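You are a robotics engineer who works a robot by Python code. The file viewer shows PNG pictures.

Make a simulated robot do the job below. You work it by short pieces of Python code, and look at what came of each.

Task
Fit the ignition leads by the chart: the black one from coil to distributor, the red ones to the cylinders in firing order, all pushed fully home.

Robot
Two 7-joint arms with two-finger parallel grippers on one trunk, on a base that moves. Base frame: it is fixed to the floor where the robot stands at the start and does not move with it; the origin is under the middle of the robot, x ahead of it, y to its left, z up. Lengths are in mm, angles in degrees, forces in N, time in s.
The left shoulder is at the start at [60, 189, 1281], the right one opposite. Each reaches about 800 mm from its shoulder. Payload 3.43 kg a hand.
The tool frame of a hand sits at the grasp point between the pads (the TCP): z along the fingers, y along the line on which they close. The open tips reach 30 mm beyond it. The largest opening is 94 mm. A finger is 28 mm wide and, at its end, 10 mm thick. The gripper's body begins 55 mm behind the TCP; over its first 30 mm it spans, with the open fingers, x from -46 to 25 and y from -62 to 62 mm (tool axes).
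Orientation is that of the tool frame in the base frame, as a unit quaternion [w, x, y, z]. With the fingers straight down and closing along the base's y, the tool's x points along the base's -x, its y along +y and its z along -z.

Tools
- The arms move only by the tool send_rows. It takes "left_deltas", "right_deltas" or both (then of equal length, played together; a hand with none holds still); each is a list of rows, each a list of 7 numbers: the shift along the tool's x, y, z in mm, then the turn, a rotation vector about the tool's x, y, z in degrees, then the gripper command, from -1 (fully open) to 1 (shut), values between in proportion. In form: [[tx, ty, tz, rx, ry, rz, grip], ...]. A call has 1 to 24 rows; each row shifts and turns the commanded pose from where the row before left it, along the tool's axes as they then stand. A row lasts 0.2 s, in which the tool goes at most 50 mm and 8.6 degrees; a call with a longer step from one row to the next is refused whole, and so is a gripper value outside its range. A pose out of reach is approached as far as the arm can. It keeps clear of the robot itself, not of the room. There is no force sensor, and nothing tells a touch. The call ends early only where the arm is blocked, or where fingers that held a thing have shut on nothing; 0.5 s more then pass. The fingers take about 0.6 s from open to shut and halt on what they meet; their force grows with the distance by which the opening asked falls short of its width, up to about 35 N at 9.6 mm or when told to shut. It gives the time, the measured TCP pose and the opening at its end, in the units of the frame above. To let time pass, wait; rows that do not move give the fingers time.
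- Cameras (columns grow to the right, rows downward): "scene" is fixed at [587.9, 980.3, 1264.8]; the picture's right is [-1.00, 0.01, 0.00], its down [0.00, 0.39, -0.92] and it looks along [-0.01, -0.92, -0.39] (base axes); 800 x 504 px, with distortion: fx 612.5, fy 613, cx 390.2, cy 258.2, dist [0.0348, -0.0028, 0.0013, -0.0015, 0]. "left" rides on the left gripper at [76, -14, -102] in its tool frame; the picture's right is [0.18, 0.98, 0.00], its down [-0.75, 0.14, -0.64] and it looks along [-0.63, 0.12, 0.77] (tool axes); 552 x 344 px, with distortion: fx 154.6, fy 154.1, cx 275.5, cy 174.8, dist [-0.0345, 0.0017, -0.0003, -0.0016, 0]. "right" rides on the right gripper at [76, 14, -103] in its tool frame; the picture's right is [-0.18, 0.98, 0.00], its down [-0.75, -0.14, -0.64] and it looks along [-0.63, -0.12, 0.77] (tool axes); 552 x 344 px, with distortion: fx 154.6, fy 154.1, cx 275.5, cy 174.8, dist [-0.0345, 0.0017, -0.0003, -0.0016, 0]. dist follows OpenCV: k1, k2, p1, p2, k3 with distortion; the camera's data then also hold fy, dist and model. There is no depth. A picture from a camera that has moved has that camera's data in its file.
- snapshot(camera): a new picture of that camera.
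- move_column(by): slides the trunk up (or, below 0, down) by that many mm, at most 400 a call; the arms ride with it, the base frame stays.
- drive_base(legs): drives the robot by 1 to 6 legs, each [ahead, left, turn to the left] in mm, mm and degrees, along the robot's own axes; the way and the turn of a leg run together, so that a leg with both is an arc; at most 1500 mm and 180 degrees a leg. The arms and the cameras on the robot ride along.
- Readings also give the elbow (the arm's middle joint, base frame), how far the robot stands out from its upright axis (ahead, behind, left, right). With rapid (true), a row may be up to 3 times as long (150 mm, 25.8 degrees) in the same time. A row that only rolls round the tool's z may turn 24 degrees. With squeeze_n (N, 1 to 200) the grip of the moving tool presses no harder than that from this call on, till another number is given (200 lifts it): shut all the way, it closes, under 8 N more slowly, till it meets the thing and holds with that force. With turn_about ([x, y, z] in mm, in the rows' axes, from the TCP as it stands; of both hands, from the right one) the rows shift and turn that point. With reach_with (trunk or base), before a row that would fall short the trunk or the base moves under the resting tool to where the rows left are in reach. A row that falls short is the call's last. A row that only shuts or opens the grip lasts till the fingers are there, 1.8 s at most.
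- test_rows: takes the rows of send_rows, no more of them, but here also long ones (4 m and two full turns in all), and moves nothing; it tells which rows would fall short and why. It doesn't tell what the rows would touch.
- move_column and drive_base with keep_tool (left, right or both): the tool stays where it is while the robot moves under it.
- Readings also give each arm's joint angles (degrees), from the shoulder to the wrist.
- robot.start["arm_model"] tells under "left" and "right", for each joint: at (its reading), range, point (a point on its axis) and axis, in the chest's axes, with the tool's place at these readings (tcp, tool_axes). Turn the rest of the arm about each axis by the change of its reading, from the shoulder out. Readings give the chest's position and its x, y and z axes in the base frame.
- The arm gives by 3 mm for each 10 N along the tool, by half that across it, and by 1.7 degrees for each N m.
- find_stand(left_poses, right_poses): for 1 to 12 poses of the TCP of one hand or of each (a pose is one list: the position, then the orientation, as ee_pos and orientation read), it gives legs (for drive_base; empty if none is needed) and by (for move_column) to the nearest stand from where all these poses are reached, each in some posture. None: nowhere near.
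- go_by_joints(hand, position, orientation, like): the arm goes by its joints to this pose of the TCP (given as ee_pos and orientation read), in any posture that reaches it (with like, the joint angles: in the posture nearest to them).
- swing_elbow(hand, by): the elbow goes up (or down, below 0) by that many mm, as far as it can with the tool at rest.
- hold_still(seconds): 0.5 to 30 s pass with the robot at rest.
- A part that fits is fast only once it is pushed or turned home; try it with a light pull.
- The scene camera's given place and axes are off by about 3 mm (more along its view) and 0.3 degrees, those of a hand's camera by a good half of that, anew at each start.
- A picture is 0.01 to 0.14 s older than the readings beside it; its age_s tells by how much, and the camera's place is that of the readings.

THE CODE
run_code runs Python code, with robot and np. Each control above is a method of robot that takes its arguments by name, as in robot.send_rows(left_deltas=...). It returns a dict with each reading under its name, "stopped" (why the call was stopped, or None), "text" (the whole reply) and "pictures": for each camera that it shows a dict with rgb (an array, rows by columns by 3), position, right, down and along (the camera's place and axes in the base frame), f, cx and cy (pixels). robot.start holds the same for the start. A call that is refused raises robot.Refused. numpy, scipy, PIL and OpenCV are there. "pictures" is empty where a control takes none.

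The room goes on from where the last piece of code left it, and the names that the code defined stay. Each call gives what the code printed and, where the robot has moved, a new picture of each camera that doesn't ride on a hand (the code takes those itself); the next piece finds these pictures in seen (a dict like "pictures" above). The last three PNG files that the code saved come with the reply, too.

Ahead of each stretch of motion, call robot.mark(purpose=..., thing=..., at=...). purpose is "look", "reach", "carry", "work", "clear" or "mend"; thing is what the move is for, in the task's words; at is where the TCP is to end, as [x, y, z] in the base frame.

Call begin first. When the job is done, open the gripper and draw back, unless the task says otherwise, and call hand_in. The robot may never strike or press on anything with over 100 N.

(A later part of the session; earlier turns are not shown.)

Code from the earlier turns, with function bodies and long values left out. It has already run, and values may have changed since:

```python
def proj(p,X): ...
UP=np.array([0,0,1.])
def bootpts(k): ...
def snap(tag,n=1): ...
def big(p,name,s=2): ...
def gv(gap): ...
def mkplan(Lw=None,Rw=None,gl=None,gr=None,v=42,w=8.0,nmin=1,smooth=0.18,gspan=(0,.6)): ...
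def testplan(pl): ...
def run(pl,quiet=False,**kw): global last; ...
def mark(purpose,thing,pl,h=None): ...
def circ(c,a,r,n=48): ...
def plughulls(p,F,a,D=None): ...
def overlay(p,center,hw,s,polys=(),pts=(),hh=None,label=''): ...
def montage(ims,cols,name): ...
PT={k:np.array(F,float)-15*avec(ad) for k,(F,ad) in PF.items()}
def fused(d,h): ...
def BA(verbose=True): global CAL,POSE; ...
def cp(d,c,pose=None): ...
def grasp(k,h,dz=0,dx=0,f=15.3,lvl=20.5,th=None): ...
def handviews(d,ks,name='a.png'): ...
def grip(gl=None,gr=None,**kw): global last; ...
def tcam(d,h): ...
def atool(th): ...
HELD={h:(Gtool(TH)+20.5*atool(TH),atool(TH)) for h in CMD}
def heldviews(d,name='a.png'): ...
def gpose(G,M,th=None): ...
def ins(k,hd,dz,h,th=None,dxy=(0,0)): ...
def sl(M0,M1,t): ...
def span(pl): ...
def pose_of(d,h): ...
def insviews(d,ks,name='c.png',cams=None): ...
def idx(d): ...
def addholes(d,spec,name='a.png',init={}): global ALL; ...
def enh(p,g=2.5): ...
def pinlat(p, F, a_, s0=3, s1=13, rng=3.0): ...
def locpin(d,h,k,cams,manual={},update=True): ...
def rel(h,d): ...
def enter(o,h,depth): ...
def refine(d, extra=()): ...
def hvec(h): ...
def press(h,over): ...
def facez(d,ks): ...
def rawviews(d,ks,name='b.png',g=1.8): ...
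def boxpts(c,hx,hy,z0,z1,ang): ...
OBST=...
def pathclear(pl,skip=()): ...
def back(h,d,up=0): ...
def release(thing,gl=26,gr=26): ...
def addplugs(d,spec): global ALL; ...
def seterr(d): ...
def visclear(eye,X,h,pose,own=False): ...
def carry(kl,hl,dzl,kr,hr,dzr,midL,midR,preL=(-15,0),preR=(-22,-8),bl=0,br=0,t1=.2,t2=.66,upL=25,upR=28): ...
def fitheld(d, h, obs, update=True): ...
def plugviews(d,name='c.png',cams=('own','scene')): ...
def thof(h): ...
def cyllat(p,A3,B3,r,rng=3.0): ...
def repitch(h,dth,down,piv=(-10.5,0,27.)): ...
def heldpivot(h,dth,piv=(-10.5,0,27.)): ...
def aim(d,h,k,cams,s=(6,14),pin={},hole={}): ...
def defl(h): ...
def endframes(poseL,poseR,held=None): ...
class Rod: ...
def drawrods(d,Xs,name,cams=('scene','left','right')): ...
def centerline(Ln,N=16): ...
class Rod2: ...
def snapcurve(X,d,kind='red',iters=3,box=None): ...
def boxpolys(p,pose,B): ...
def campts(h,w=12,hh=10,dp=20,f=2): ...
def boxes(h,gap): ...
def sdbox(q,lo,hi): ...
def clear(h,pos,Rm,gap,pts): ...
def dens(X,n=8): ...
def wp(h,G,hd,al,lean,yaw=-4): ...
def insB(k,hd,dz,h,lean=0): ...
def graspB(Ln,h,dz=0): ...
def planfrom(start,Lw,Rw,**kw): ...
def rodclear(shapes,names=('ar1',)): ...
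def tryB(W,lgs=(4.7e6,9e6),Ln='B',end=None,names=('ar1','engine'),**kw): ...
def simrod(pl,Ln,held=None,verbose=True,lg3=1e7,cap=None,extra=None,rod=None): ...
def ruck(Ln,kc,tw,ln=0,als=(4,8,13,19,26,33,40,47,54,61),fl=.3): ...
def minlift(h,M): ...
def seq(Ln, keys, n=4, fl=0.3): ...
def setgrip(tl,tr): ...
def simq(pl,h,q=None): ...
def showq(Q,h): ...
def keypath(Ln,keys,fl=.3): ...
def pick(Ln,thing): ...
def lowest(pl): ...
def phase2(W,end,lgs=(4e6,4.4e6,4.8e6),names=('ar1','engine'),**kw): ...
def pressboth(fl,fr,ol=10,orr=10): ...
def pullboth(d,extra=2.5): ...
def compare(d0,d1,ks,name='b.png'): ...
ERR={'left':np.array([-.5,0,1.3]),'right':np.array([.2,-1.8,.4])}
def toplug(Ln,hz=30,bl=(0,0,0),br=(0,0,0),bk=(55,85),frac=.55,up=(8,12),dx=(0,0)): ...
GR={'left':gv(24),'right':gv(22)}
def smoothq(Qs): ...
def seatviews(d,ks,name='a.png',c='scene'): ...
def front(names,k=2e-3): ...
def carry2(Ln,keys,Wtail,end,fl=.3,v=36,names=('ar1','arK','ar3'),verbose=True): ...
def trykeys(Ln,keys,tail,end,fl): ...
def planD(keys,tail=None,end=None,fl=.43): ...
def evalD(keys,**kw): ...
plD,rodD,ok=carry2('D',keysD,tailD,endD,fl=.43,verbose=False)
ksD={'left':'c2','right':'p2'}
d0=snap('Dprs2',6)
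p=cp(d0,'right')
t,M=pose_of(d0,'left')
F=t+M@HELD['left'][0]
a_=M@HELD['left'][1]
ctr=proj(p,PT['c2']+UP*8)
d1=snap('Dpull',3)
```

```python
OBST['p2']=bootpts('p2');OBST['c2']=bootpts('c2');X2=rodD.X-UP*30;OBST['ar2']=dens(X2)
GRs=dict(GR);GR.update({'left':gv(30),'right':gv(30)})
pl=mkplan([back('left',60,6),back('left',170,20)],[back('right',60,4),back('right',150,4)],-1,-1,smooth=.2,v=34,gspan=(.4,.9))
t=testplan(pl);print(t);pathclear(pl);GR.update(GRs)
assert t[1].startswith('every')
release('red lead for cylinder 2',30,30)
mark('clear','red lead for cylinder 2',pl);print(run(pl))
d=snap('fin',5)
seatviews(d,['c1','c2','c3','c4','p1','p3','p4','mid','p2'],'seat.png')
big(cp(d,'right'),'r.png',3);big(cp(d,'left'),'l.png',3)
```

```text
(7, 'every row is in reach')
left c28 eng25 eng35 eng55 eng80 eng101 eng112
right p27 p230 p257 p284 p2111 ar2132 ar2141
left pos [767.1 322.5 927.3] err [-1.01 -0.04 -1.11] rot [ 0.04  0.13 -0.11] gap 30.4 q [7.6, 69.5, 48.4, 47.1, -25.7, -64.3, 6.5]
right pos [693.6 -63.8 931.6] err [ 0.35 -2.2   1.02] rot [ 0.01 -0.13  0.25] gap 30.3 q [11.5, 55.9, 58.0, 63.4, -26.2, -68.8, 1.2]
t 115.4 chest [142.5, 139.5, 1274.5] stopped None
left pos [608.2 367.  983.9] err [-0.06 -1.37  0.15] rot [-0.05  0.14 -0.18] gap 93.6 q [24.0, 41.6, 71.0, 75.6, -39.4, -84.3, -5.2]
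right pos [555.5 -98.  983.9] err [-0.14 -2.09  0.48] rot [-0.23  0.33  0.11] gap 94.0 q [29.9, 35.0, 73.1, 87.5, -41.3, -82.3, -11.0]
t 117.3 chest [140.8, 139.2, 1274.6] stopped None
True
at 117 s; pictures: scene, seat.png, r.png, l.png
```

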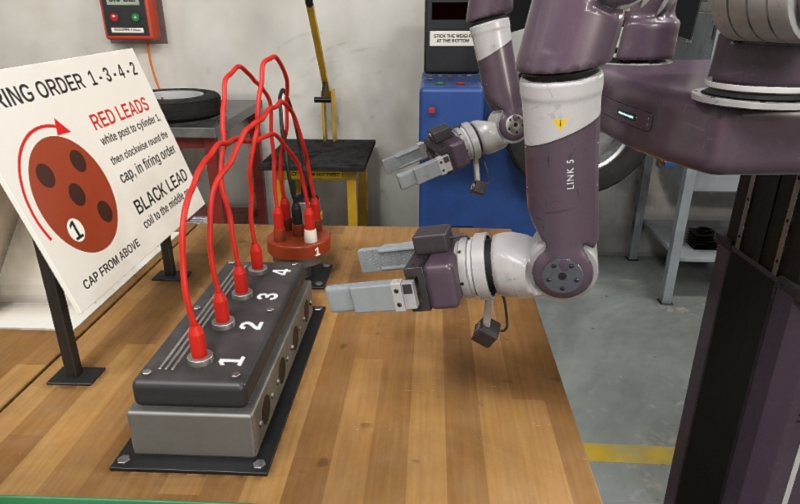

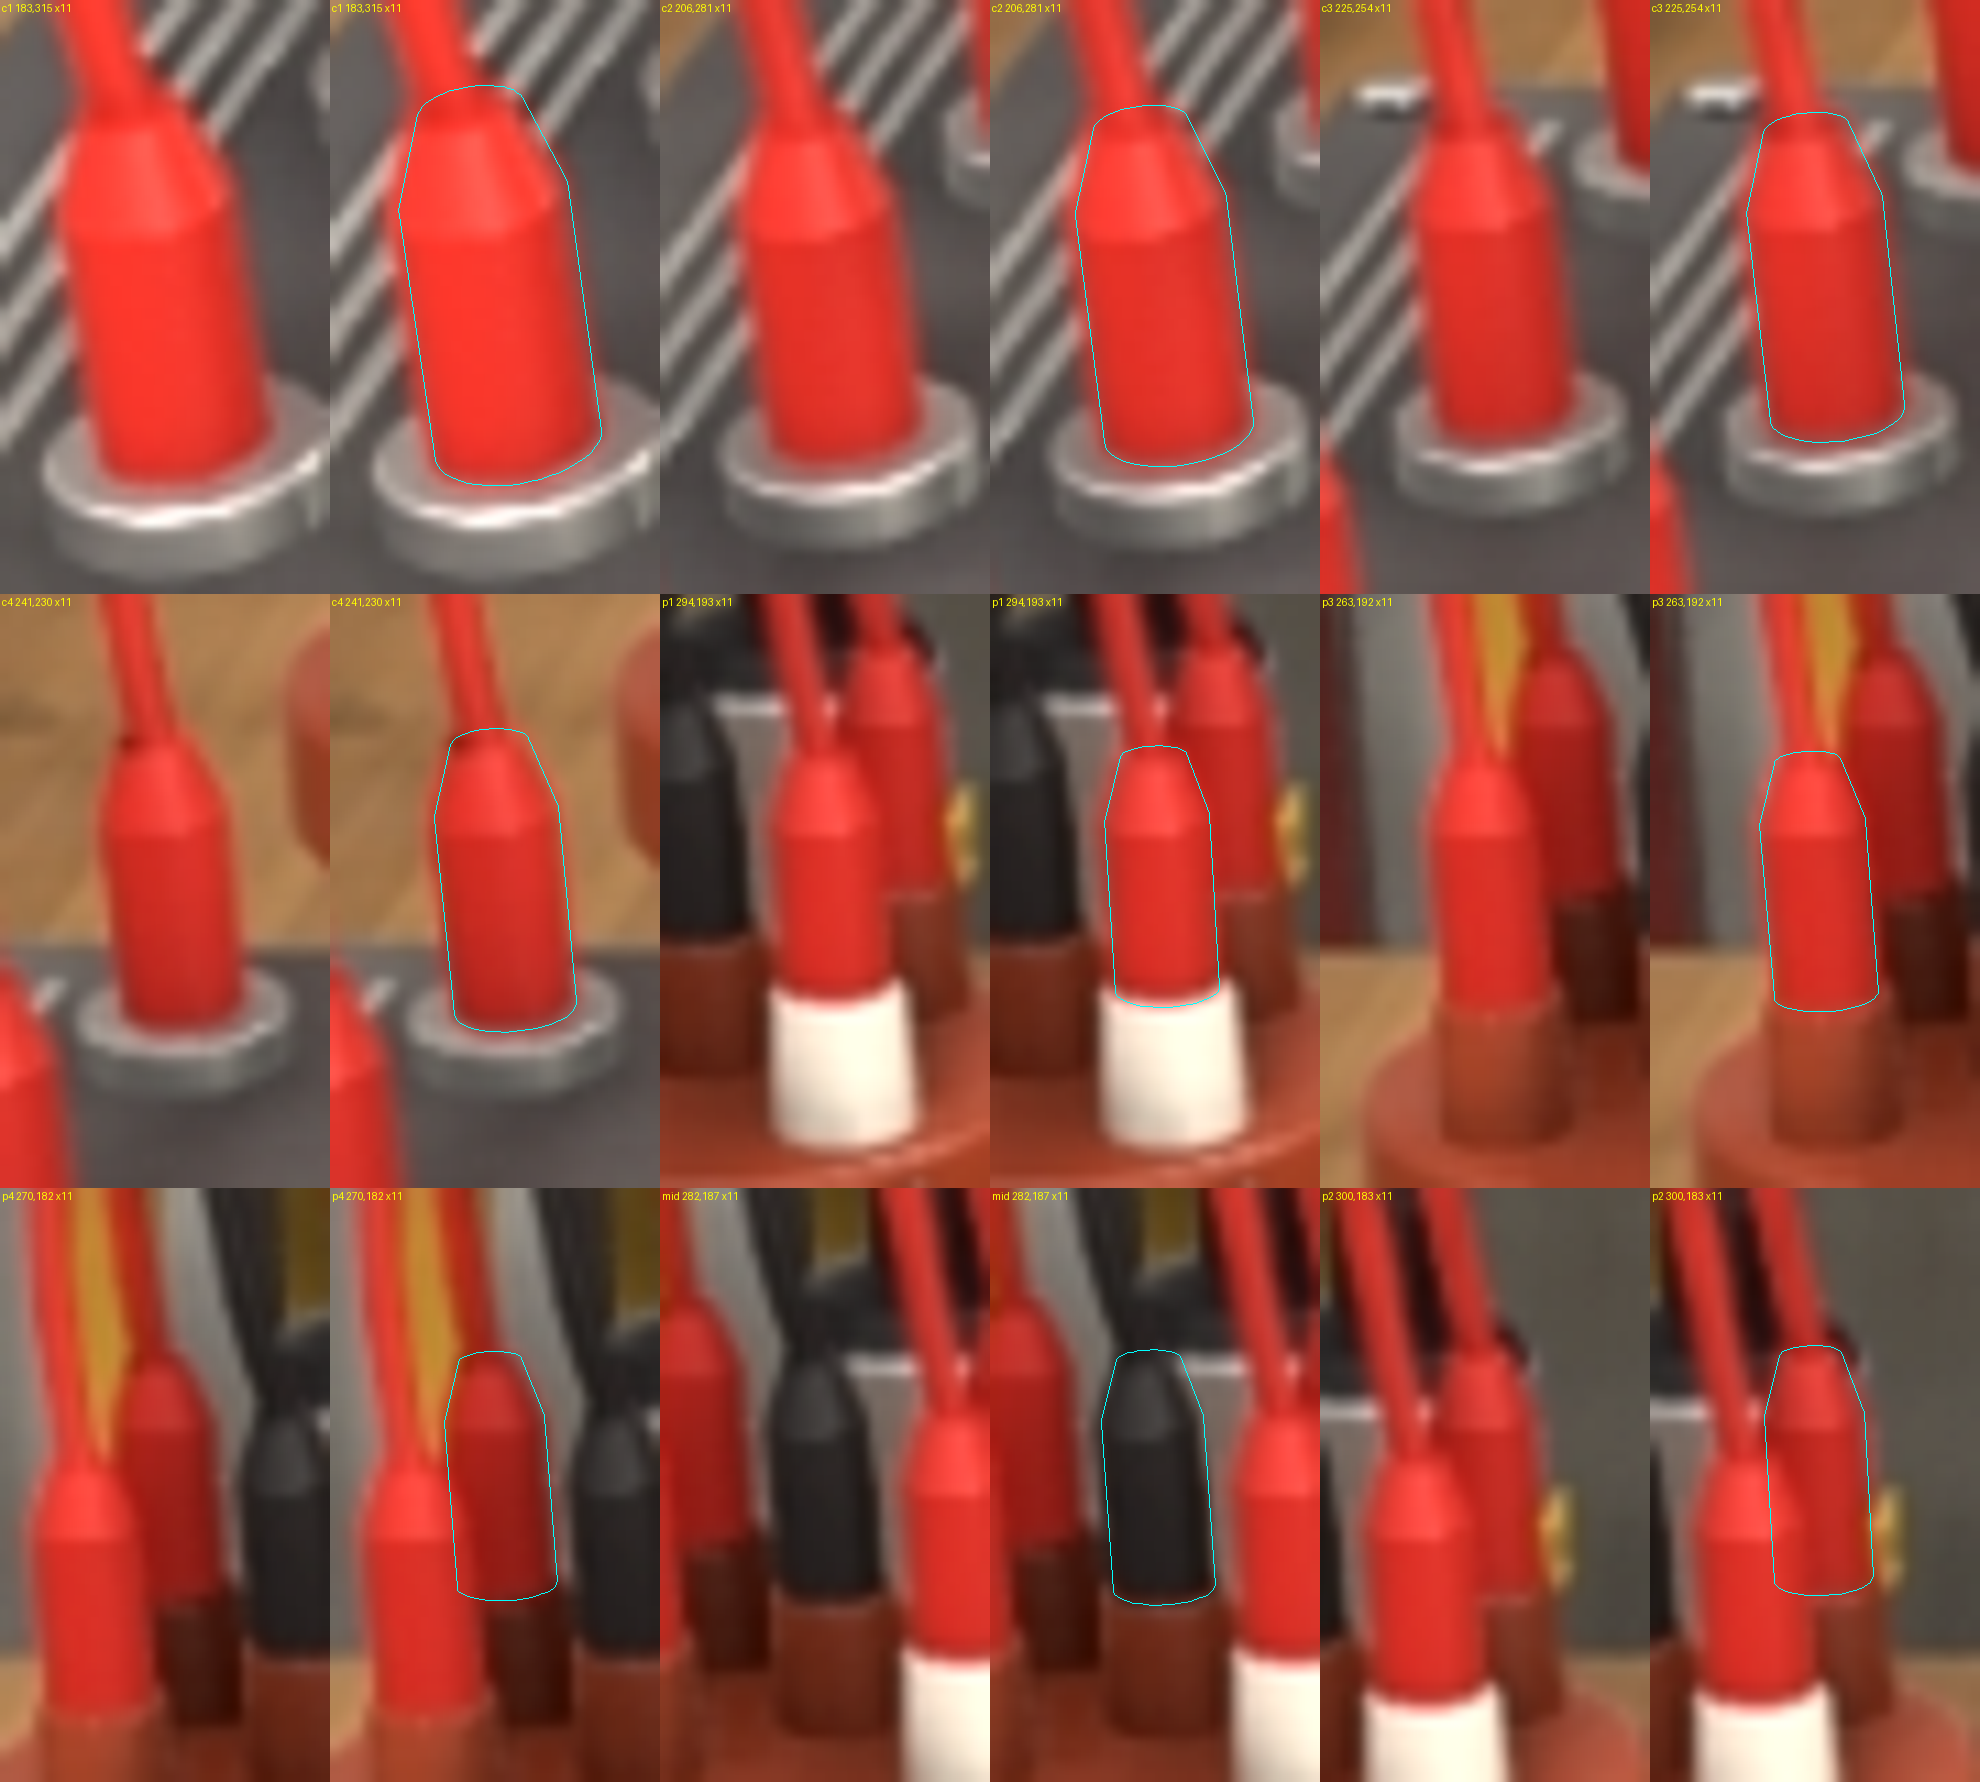

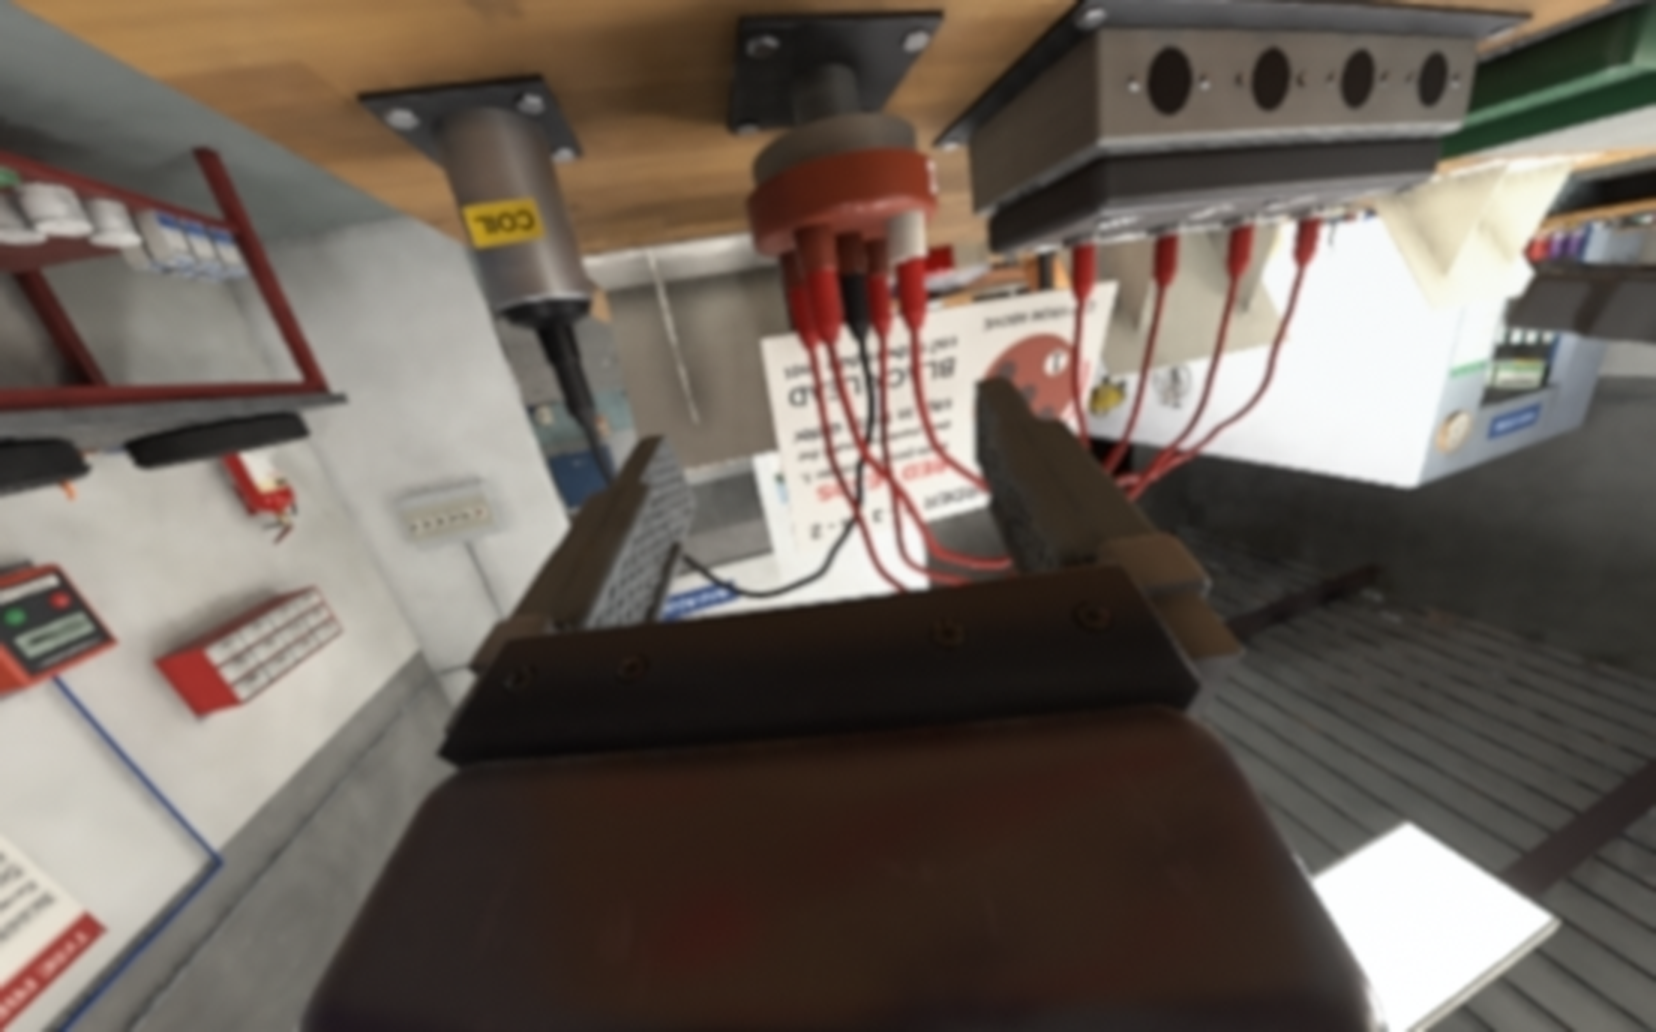

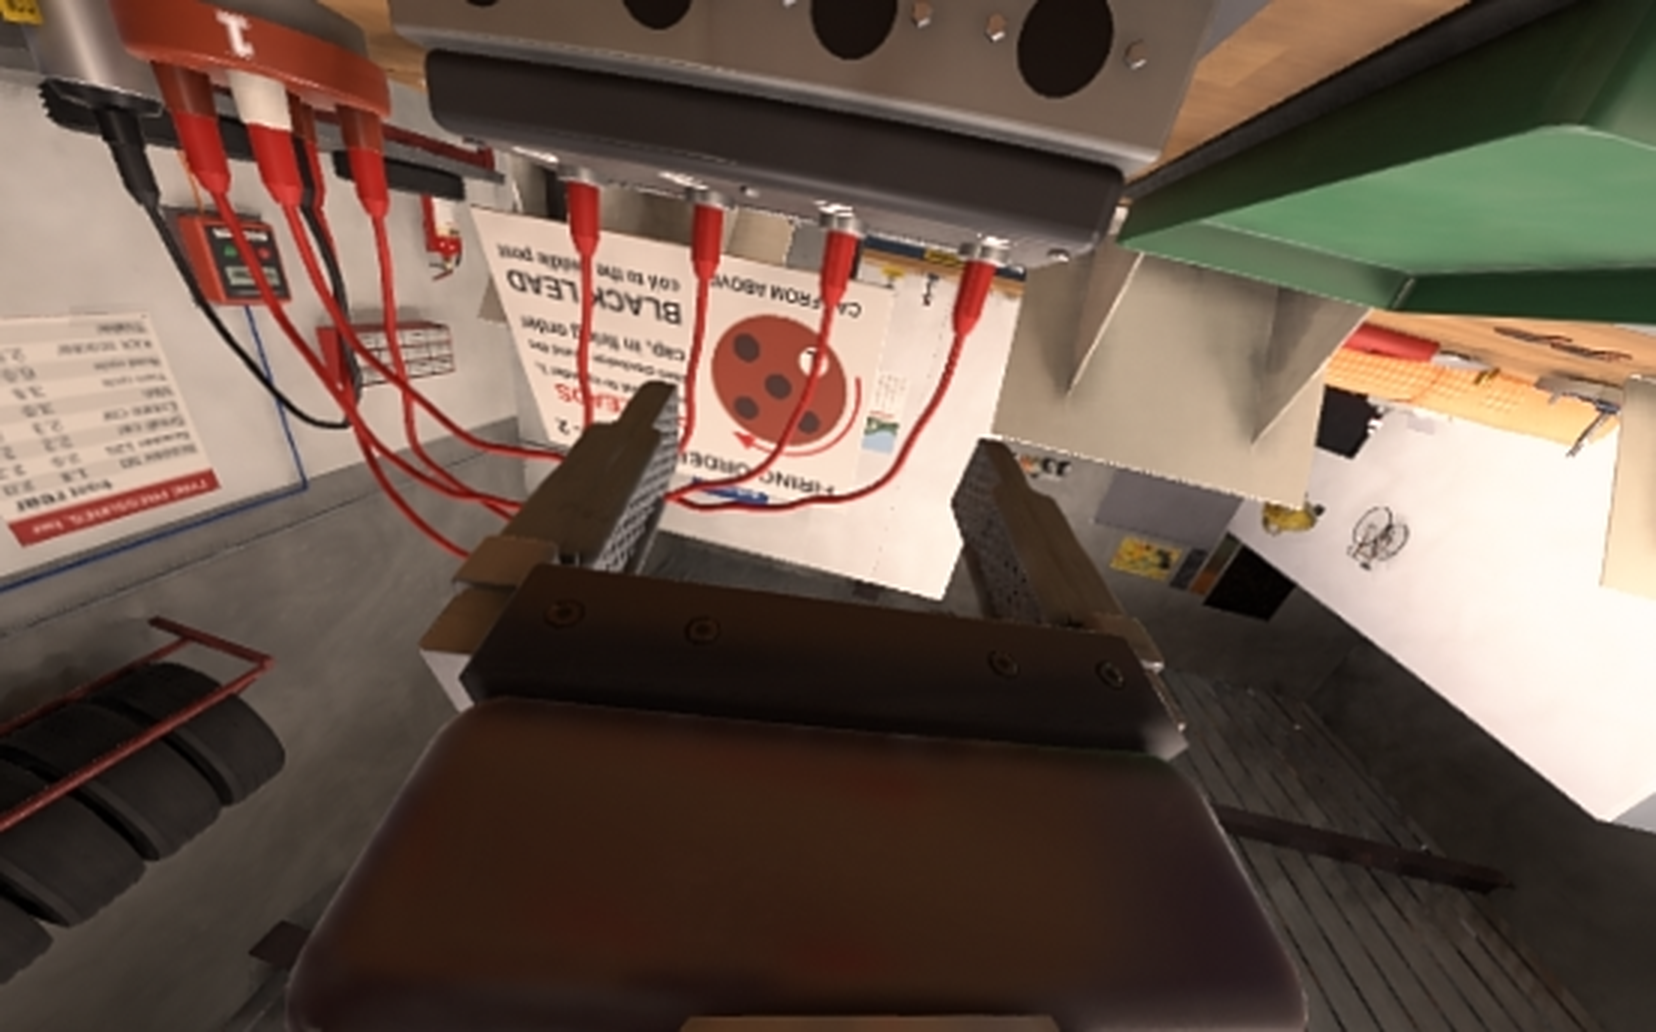

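```python
d2=snap('fin2',6)
ims=[]
for c in ('right','left'):
    p=cp(d2,c);ims.append(overlay(enh(p,1.8),proj(p,PT['coil']+UP*10),26,11,[],hh=32,label='coil '+c))
    ims.append(overlay(enh(p,1.3),proj(p,PT['mid']+UP*10),44,7,[],hh=50,label='cap '+c))
montage(ims,2,'a.png')
a=cp(d,'scene')['rgb'][40:380,160:340].astype(float);b=cp(d2,'scene')['rgb'][40:380,160:340].astype(float);print('scene change',np.abs(a-b).mean(),np.abs(a-b).max())
print({k:round(float(np.degrees(np.arctan2(*(PT[k]-PT['mid'])[1::-1])))) for k in ('p1','p3','p4','p2')})
```

```text
scene change 0.37247276688453157 2.0
{'p1': 131, 'p3': 41, 'p4': -49, 'p2': -139}
at 117 s; pictures: a.png
```

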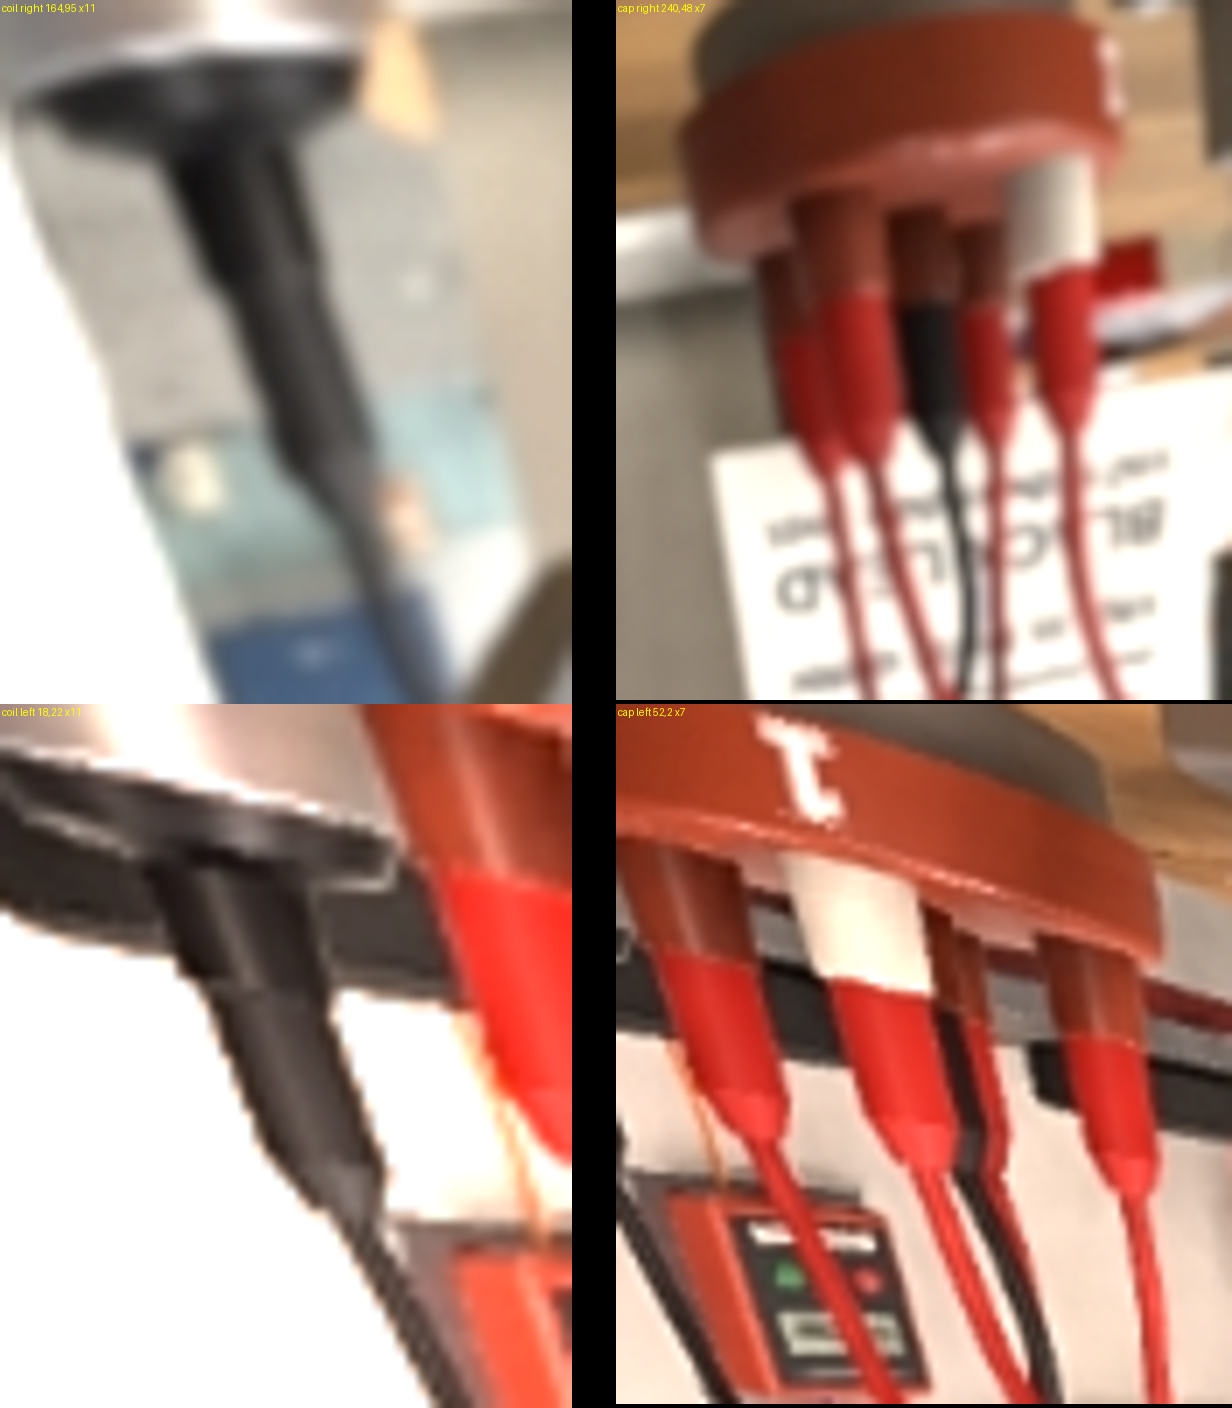

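Request:
hand_in()

```text
Handed in.
```

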